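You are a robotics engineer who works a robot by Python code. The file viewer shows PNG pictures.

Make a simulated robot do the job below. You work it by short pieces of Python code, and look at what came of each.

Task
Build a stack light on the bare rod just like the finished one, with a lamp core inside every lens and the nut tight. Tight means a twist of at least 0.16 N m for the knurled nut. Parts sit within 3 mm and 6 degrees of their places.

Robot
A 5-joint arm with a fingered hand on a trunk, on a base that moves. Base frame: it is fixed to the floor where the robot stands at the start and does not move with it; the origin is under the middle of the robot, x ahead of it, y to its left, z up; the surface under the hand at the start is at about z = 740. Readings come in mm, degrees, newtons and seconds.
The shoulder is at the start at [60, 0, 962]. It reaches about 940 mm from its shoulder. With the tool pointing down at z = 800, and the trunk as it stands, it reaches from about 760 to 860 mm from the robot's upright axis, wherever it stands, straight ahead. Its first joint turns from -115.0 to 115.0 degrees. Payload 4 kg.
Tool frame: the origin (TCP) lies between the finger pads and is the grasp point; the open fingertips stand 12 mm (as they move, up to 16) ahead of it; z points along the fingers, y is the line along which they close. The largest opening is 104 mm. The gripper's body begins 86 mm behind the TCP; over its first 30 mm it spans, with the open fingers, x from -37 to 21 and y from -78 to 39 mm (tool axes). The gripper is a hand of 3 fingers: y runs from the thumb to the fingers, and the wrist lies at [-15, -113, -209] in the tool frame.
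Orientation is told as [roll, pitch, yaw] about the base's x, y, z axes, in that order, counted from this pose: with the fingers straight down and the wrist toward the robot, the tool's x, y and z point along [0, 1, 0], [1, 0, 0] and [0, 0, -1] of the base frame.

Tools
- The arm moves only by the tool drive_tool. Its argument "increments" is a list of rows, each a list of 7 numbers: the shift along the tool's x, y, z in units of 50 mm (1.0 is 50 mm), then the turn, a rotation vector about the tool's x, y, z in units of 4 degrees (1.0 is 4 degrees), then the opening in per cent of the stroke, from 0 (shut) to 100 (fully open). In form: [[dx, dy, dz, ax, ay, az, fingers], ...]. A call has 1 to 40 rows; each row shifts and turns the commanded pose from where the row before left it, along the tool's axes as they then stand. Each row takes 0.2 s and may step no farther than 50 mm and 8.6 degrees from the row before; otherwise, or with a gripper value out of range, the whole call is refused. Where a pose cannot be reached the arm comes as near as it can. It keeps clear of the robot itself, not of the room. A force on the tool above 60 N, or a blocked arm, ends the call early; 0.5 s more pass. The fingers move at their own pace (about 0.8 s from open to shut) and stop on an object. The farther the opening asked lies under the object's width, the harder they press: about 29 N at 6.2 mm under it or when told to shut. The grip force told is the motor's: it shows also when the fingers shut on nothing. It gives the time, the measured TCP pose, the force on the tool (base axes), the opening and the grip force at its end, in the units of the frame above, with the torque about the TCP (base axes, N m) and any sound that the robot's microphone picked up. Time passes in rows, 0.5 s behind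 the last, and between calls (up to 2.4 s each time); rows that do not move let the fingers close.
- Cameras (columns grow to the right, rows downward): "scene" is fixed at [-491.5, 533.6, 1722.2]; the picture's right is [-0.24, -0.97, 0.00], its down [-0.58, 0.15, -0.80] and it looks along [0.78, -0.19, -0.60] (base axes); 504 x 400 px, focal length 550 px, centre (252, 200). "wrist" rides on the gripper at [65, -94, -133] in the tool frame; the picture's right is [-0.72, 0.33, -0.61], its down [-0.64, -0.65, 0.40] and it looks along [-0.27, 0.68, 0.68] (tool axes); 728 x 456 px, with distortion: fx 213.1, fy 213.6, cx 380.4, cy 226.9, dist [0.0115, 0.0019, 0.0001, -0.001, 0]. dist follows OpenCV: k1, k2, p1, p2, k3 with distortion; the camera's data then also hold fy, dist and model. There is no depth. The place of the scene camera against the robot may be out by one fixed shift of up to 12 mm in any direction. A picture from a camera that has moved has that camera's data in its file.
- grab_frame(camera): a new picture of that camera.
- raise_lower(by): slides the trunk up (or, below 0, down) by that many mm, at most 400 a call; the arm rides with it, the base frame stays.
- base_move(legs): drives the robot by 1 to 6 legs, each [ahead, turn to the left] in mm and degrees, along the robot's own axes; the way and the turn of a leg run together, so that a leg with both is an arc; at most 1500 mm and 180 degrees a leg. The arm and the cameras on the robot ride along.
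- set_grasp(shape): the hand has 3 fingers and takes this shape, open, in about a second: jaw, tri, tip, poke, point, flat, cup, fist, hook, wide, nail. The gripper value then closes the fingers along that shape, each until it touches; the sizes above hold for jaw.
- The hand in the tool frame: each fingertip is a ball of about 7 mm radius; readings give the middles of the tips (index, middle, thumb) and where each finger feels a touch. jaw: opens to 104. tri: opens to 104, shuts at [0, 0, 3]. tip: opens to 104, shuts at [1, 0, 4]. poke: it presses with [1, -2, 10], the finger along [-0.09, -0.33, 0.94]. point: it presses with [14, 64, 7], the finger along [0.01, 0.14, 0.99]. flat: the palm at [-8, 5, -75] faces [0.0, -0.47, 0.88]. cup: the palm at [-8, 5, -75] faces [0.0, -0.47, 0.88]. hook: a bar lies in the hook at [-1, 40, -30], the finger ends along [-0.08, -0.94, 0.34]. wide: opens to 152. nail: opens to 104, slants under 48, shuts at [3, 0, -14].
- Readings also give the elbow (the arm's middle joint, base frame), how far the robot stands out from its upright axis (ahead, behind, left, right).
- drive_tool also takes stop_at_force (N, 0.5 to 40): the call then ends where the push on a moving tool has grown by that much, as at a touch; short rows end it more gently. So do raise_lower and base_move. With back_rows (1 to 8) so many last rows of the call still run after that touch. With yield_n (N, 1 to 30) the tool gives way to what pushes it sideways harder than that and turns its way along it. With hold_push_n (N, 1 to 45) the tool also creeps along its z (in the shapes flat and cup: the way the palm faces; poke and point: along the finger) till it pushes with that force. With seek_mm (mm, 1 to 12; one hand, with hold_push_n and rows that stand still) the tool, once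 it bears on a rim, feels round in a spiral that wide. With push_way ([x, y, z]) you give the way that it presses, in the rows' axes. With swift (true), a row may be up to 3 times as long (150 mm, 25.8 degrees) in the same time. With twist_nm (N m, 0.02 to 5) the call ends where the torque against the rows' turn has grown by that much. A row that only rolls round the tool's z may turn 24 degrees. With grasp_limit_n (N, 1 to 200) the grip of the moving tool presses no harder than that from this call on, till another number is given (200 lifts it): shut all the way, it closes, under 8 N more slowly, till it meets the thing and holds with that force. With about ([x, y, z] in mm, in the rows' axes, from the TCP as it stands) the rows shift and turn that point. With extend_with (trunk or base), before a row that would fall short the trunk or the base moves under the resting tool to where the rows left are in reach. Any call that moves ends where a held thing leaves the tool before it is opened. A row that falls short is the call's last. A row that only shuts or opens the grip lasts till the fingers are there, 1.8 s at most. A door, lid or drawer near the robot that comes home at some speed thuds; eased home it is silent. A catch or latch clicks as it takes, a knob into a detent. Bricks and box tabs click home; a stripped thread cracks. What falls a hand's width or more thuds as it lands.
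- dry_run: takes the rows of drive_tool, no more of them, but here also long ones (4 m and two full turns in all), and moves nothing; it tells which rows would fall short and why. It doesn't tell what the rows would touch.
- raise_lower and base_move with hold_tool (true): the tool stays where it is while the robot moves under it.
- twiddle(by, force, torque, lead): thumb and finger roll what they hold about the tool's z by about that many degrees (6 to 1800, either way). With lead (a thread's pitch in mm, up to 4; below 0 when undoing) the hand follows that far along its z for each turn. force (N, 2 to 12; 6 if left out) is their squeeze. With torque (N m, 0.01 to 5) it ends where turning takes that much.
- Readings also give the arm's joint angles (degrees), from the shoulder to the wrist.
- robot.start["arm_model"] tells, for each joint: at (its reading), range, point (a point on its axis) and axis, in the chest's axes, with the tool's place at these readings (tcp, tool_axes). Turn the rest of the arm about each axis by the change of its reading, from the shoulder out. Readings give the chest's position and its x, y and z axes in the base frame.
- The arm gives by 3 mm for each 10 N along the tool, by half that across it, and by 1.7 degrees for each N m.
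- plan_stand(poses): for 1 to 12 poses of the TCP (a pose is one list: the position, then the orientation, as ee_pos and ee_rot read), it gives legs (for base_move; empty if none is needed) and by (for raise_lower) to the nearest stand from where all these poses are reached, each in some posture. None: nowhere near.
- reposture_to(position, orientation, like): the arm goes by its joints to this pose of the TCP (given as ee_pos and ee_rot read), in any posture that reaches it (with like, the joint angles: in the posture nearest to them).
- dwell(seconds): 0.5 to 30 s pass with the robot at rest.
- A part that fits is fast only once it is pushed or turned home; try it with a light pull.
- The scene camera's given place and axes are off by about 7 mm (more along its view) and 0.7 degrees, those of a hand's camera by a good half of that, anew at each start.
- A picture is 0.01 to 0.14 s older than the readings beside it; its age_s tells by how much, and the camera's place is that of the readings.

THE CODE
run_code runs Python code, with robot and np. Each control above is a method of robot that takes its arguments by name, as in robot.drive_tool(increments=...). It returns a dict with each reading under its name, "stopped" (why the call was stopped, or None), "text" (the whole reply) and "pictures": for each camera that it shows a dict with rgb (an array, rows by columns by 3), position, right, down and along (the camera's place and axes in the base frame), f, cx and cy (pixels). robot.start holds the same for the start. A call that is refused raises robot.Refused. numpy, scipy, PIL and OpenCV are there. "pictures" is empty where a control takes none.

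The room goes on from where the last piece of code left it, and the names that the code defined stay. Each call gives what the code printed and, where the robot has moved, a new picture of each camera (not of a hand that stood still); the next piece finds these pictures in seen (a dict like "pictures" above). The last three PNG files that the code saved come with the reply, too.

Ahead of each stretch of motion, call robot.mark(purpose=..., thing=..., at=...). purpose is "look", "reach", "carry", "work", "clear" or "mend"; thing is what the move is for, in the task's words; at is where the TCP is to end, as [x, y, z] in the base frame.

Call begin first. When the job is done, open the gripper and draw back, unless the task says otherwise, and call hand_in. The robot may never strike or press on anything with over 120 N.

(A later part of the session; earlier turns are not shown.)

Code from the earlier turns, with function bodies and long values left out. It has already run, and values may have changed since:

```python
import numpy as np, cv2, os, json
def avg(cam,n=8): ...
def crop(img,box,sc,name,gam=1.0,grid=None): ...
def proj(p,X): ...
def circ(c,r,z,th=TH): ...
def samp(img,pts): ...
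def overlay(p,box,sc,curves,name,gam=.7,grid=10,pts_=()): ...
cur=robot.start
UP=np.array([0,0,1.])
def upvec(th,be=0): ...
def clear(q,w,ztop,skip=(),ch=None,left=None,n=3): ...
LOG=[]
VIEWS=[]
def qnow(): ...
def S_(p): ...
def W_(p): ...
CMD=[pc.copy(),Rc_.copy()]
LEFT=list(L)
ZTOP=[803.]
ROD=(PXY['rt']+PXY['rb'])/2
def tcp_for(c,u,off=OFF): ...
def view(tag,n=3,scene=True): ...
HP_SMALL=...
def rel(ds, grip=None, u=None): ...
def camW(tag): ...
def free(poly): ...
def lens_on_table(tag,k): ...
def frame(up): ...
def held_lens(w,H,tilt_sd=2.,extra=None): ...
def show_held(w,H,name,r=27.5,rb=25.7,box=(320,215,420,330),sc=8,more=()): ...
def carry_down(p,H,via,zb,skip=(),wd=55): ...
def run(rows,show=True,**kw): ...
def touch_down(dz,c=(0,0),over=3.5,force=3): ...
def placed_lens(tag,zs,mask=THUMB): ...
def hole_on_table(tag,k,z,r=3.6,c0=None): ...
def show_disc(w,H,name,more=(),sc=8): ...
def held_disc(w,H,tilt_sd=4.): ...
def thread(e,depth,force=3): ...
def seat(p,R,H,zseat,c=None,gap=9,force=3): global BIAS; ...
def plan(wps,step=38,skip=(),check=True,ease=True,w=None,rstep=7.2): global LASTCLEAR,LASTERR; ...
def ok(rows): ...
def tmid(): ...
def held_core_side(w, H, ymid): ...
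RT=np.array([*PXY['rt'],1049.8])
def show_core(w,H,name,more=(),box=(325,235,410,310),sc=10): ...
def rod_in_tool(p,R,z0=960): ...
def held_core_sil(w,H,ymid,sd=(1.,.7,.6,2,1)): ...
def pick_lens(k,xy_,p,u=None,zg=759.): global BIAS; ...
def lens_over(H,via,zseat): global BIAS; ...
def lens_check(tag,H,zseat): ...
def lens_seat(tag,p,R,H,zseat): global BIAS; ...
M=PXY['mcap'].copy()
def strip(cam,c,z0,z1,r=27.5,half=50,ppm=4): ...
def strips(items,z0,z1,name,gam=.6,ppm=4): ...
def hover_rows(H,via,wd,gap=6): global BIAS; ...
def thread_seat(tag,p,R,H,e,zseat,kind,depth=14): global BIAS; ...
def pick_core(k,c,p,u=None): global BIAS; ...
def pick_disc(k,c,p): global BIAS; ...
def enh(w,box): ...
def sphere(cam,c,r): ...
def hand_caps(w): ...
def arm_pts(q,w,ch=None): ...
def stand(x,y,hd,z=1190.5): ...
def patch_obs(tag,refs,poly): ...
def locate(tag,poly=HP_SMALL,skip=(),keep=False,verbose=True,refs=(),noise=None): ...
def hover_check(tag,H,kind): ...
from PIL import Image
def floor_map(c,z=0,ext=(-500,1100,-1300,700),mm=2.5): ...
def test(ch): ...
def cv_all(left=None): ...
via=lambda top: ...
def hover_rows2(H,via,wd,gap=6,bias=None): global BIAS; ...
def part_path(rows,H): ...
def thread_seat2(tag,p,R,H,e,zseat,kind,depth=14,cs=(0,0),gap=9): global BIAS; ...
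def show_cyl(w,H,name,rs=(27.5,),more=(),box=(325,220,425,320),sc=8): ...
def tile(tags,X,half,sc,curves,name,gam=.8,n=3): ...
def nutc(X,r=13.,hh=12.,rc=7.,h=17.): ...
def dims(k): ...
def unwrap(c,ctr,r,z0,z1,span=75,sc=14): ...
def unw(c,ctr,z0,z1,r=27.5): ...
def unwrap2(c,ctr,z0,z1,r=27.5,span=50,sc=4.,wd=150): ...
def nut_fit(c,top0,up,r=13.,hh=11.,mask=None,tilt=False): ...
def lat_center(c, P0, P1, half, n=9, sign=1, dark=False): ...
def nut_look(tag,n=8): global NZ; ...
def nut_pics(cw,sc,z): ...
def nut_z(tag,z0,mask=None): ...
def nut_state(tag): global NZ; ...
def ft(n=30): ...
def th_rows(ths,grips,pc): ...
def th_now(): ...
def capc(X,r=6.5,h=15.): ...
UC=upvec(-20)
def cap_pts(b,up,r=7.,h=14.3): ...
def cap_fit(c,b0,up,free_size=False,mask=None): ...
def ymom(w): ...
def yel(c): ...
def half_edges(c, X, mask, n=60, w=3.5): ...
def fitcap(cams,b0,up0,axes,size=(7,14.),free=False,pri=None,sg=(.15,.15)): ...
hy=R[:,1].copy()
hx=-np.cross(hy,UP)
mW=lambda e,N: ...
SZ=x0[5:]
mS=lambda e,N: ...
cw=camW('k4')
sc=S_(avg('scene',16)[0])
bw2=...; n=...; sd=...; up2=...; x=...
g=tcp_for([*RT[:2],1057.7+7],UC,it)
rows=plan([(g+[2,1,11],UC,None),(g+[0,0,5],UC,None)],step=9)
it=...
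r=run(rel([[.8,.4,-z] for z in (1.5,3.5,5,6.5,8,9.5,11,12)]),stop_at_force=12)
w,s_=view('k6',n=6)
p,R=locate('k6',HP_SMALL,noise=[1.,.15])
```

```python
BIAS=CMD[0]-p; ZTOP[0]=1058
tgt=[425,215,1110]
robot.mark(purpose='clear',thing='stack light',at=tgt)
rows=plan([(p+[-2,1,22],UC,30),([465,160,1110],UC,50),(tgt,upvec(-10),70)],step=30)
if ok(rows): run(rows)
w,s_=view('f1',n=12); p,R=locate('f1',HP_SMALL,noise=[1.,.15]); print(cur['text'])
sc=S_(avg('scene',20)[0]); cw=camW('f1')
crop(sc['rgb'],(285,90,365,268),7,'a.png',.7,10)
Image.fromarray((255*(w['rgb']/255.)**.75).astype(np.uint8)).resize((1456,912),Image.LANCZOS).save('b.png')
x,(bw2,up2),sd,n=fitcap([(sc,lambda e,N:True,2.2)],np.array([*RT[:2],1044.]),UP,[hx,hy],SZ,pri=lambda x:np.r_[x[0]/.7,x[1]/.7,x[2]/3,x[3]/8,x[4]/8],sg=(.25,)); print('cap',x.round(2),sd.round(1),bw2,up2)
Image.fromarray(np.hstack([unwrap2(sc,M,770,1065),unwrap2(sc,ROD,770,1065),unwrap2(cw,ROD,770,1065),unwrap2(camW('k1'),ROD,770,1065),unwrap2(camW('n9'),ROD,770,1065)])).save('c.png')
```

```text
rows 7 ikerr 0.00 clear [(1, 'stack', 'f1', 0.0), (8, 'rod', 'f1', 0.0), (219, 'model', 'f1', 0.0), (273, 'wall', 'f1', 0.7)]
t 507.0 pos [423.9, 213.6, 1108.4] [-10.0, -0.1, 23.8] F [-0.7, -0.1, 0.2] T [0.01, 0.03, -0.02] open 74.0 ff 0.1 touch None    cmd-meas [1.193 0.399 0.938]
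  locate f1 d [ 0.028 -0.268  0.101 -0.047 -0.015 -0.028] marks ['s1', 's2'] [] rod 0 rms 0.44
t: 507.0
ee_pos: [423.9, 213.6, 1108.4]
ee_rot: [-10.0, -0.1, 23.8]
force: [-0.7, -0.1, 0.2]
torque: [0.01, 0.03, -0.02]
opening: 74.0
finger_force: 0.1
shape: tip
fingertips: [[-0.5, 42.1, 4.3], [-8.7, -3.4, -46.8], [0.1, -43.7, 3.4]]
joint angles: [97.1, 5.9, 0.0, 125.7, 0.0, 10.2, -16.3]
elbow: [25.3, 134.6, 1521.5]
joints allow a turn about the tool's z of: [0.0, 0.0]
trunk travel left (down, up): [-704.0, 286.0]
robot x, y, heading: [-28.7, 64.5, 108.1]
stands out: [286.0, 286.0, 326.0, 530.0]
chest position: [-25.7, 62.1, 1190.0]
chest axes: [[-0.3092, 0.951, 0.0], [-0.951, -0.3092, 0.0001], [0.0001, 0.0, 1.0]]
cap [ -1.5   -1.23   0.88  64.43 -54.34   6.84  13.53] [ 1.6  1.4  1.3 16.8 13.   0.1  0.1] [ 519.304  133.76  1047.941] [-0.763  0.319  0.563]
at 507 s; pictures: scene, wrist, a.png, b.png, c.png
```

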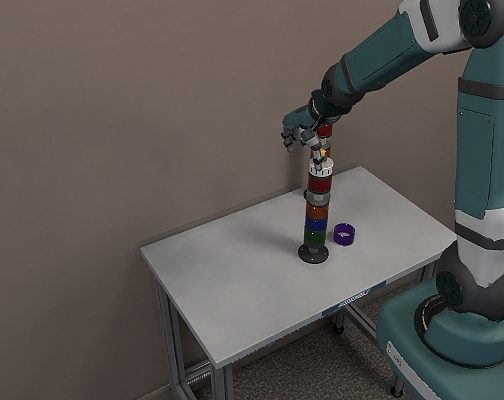

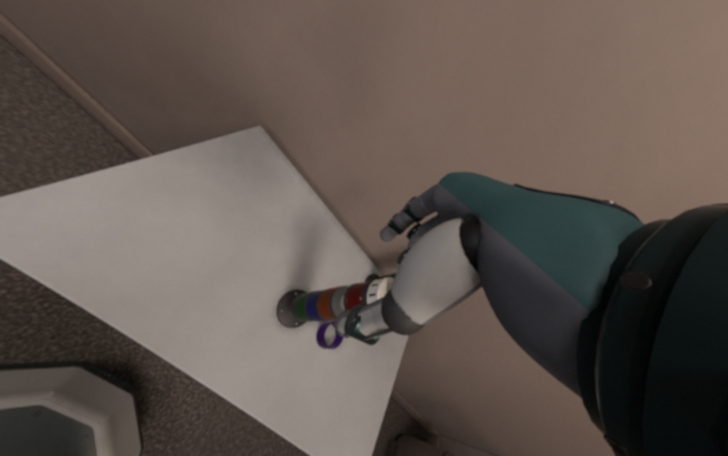

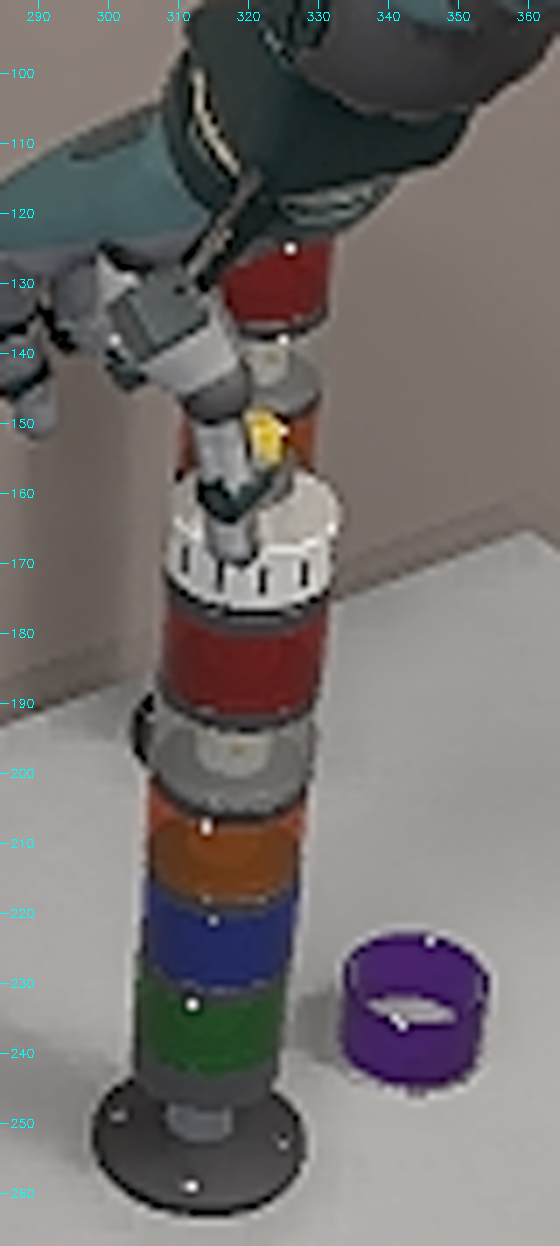

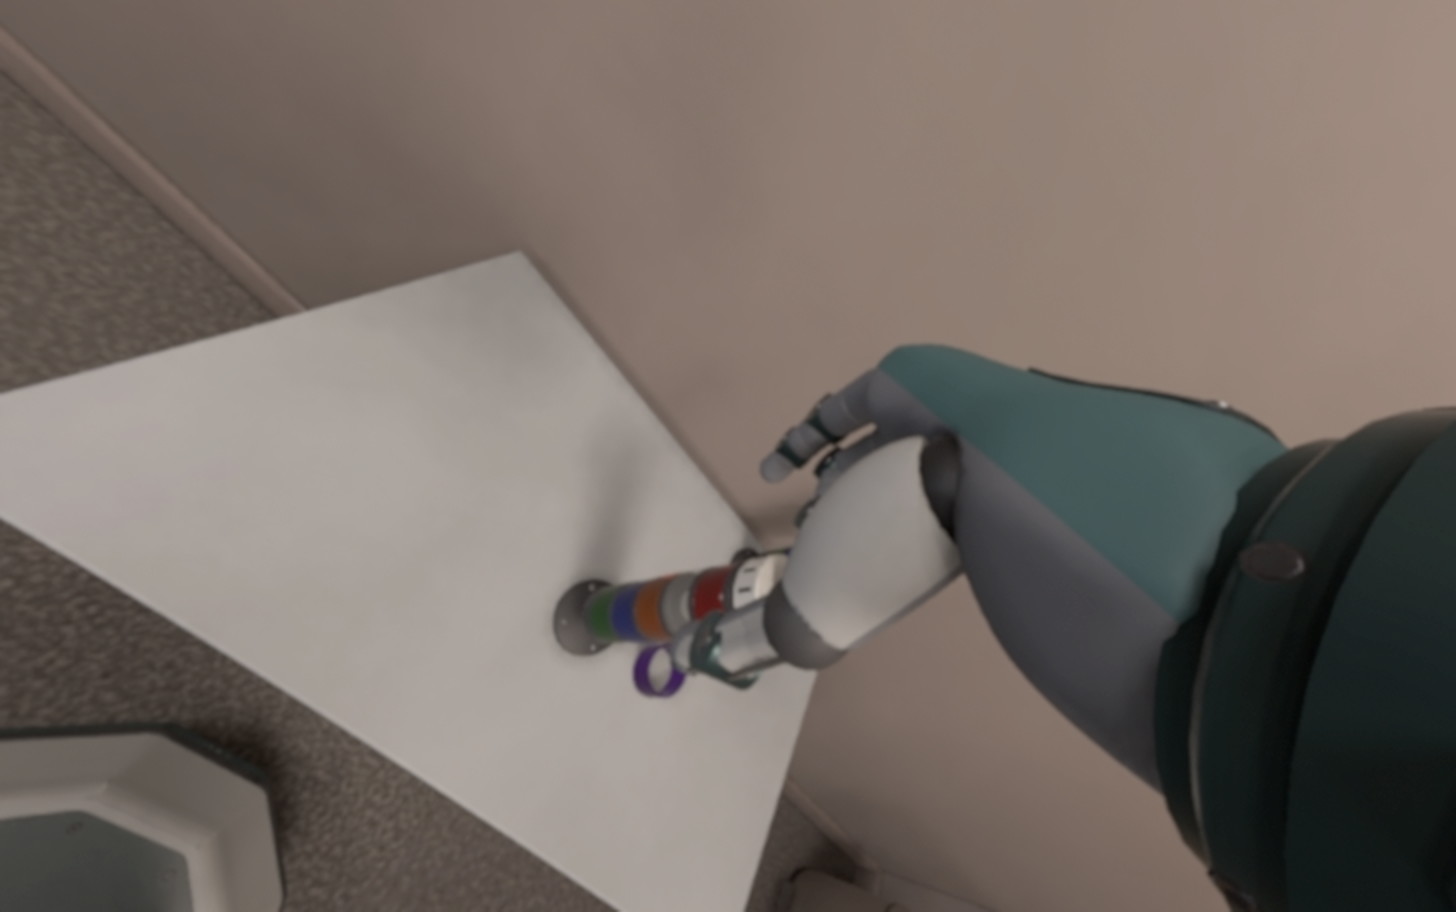

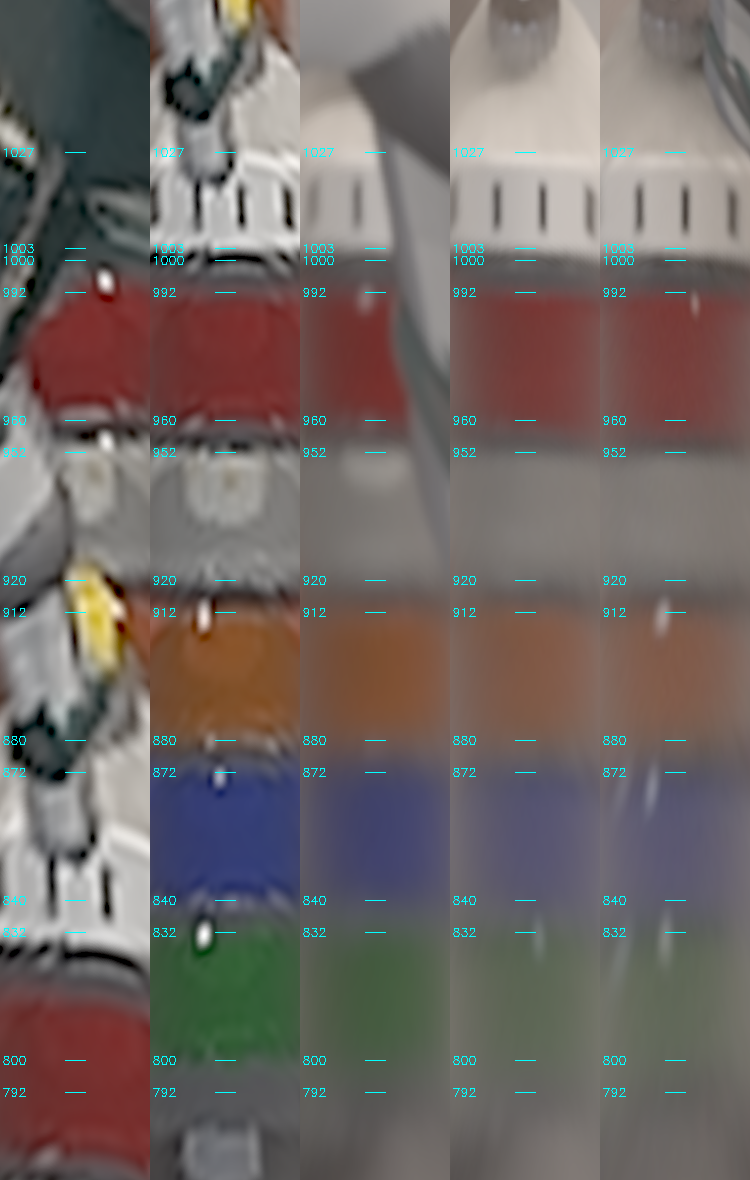

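```python
V={v['tag']:v for v in VIEWS}
Image.fromarray(np.hstack([crop(V[t]['S']['rgb'],(309,140,335,168),18,None,.8,5) for t in ('k4','k6','f1')])).save('a.png')
def tier_off(c,z,rr=27.5):
    X=np.array([*ROD,z]); d=X-c['position']; d[2]=0; D=np.linalg.norm(d); d/=D; n=np.array([d[1],-d[0],0]); ts=np.arange(-36,36.01,.2); out=[]
    I=np.mean([samp(c['f32'].astype(np.float32),proj(c,X+[0,0,dz]+ts[:,None]*n)) for dz in(-3,0,3)],0); g=np.linalg.norm(I[10:]-I[:-10],axis=1); tt=ts[5:-5]
    l=tt[tt<-22][g[tt<-22].argmax()]; r=tt[tt>22][g[tt>22].argmax()]
    return round((l+r)/2,1),round((r-l)/2,1)
for nm,c in (('scene',sc),('k4',camW('k4')),('n9',camW('n9')),('f1',cw),('l13',camW('p15')),('b1',camW('b1'))):
    d=ROD-c['position'][:2]; print(nm,'az %.0f'%np.degrees(np.arctan2(d[1],d[0])),[tuple(float(v) for v in tier_off(c,z)) for z in (790,816,856,896,976,1014)])
print('clearances now',clear(qnow(),74,1058,(),None,LEFT,3))
print([ (l['t'],[x for x in l['text'].split('\n') if x.startswith('heard')]) for l in LOG if 'heard' in l.get('text','')])
print(max((np.linalg.norm(l['force']),l['t']) for l in LOG if l.get('force') is not None))
```

```text
scene az -22 [(-0.6, 27.0), (-0.9, 27.5), (0.2, 27.8), (-0.2, 27.6), (0.9, 27.5), (0.8, 26.2)]
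k4 az -22 [(-0.2, 32.8), (0.0, 28.8), (0.6, 28.4), (3.4, 31.6), (0.9, 28.3), (0.3, 29.1)]
n9 az 13 [(-0.5, 32.9), (-0.8, 29.0), (0.0, 28.6), (-0.4, 29.0), (0.3, 28.7), (1.5, 30.3)]
f1 az -29 [(-1.0, 30.0), (-0.5, 27.5), (2.7, 29.7), (2.9, 30.5), (1.0, 33.4), (3.9, 31.1)]
l13 az 50 [(0.3, 27.7), (-0.7, 27.9), (-0.4, 28.0), (-0.1, 27.5), (-2.8, 32.2), (-6.5, 28.5)]
b1 az 33 [(0.5, 32.1), (0.0, 27.8), (0.3, 27.7), (0.2, 27.6), (-0.2, 22.8), (6.2, 28.8)]
clearances now [(83, 'stack', 'f1'), (108, 'rod', 'f1'), (277, 'wall', 'f1')]
[(505.2, ['heard: snap'])]
(np.float64(18.11601501434573), 452.4)
at 507 s; pictures: a.png
```

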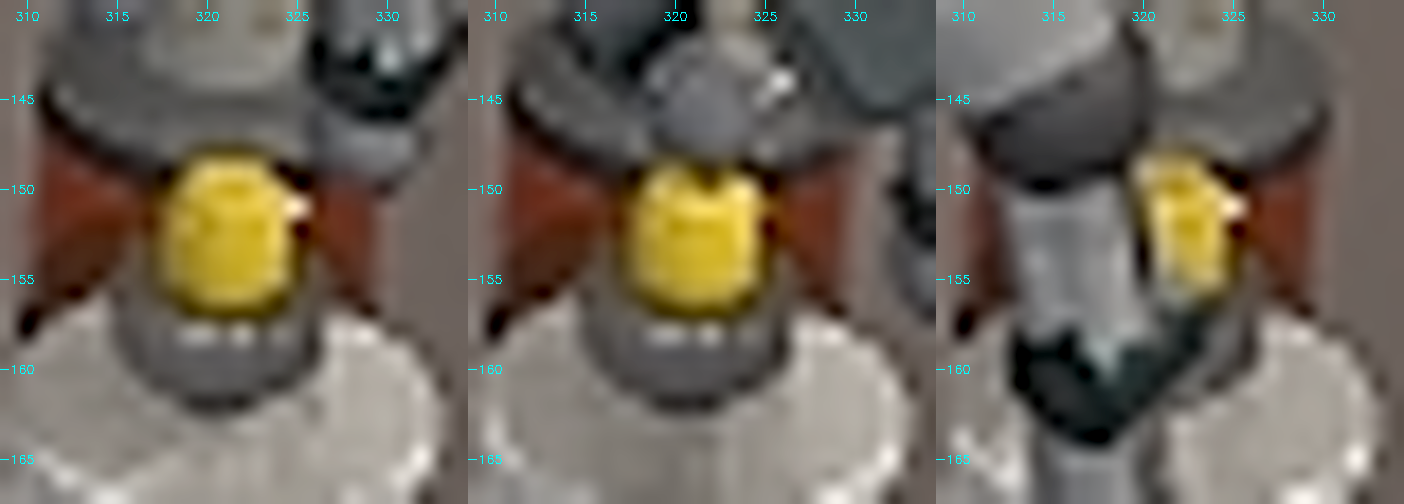

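Request:
hand_in()

```text
Handed in.
```

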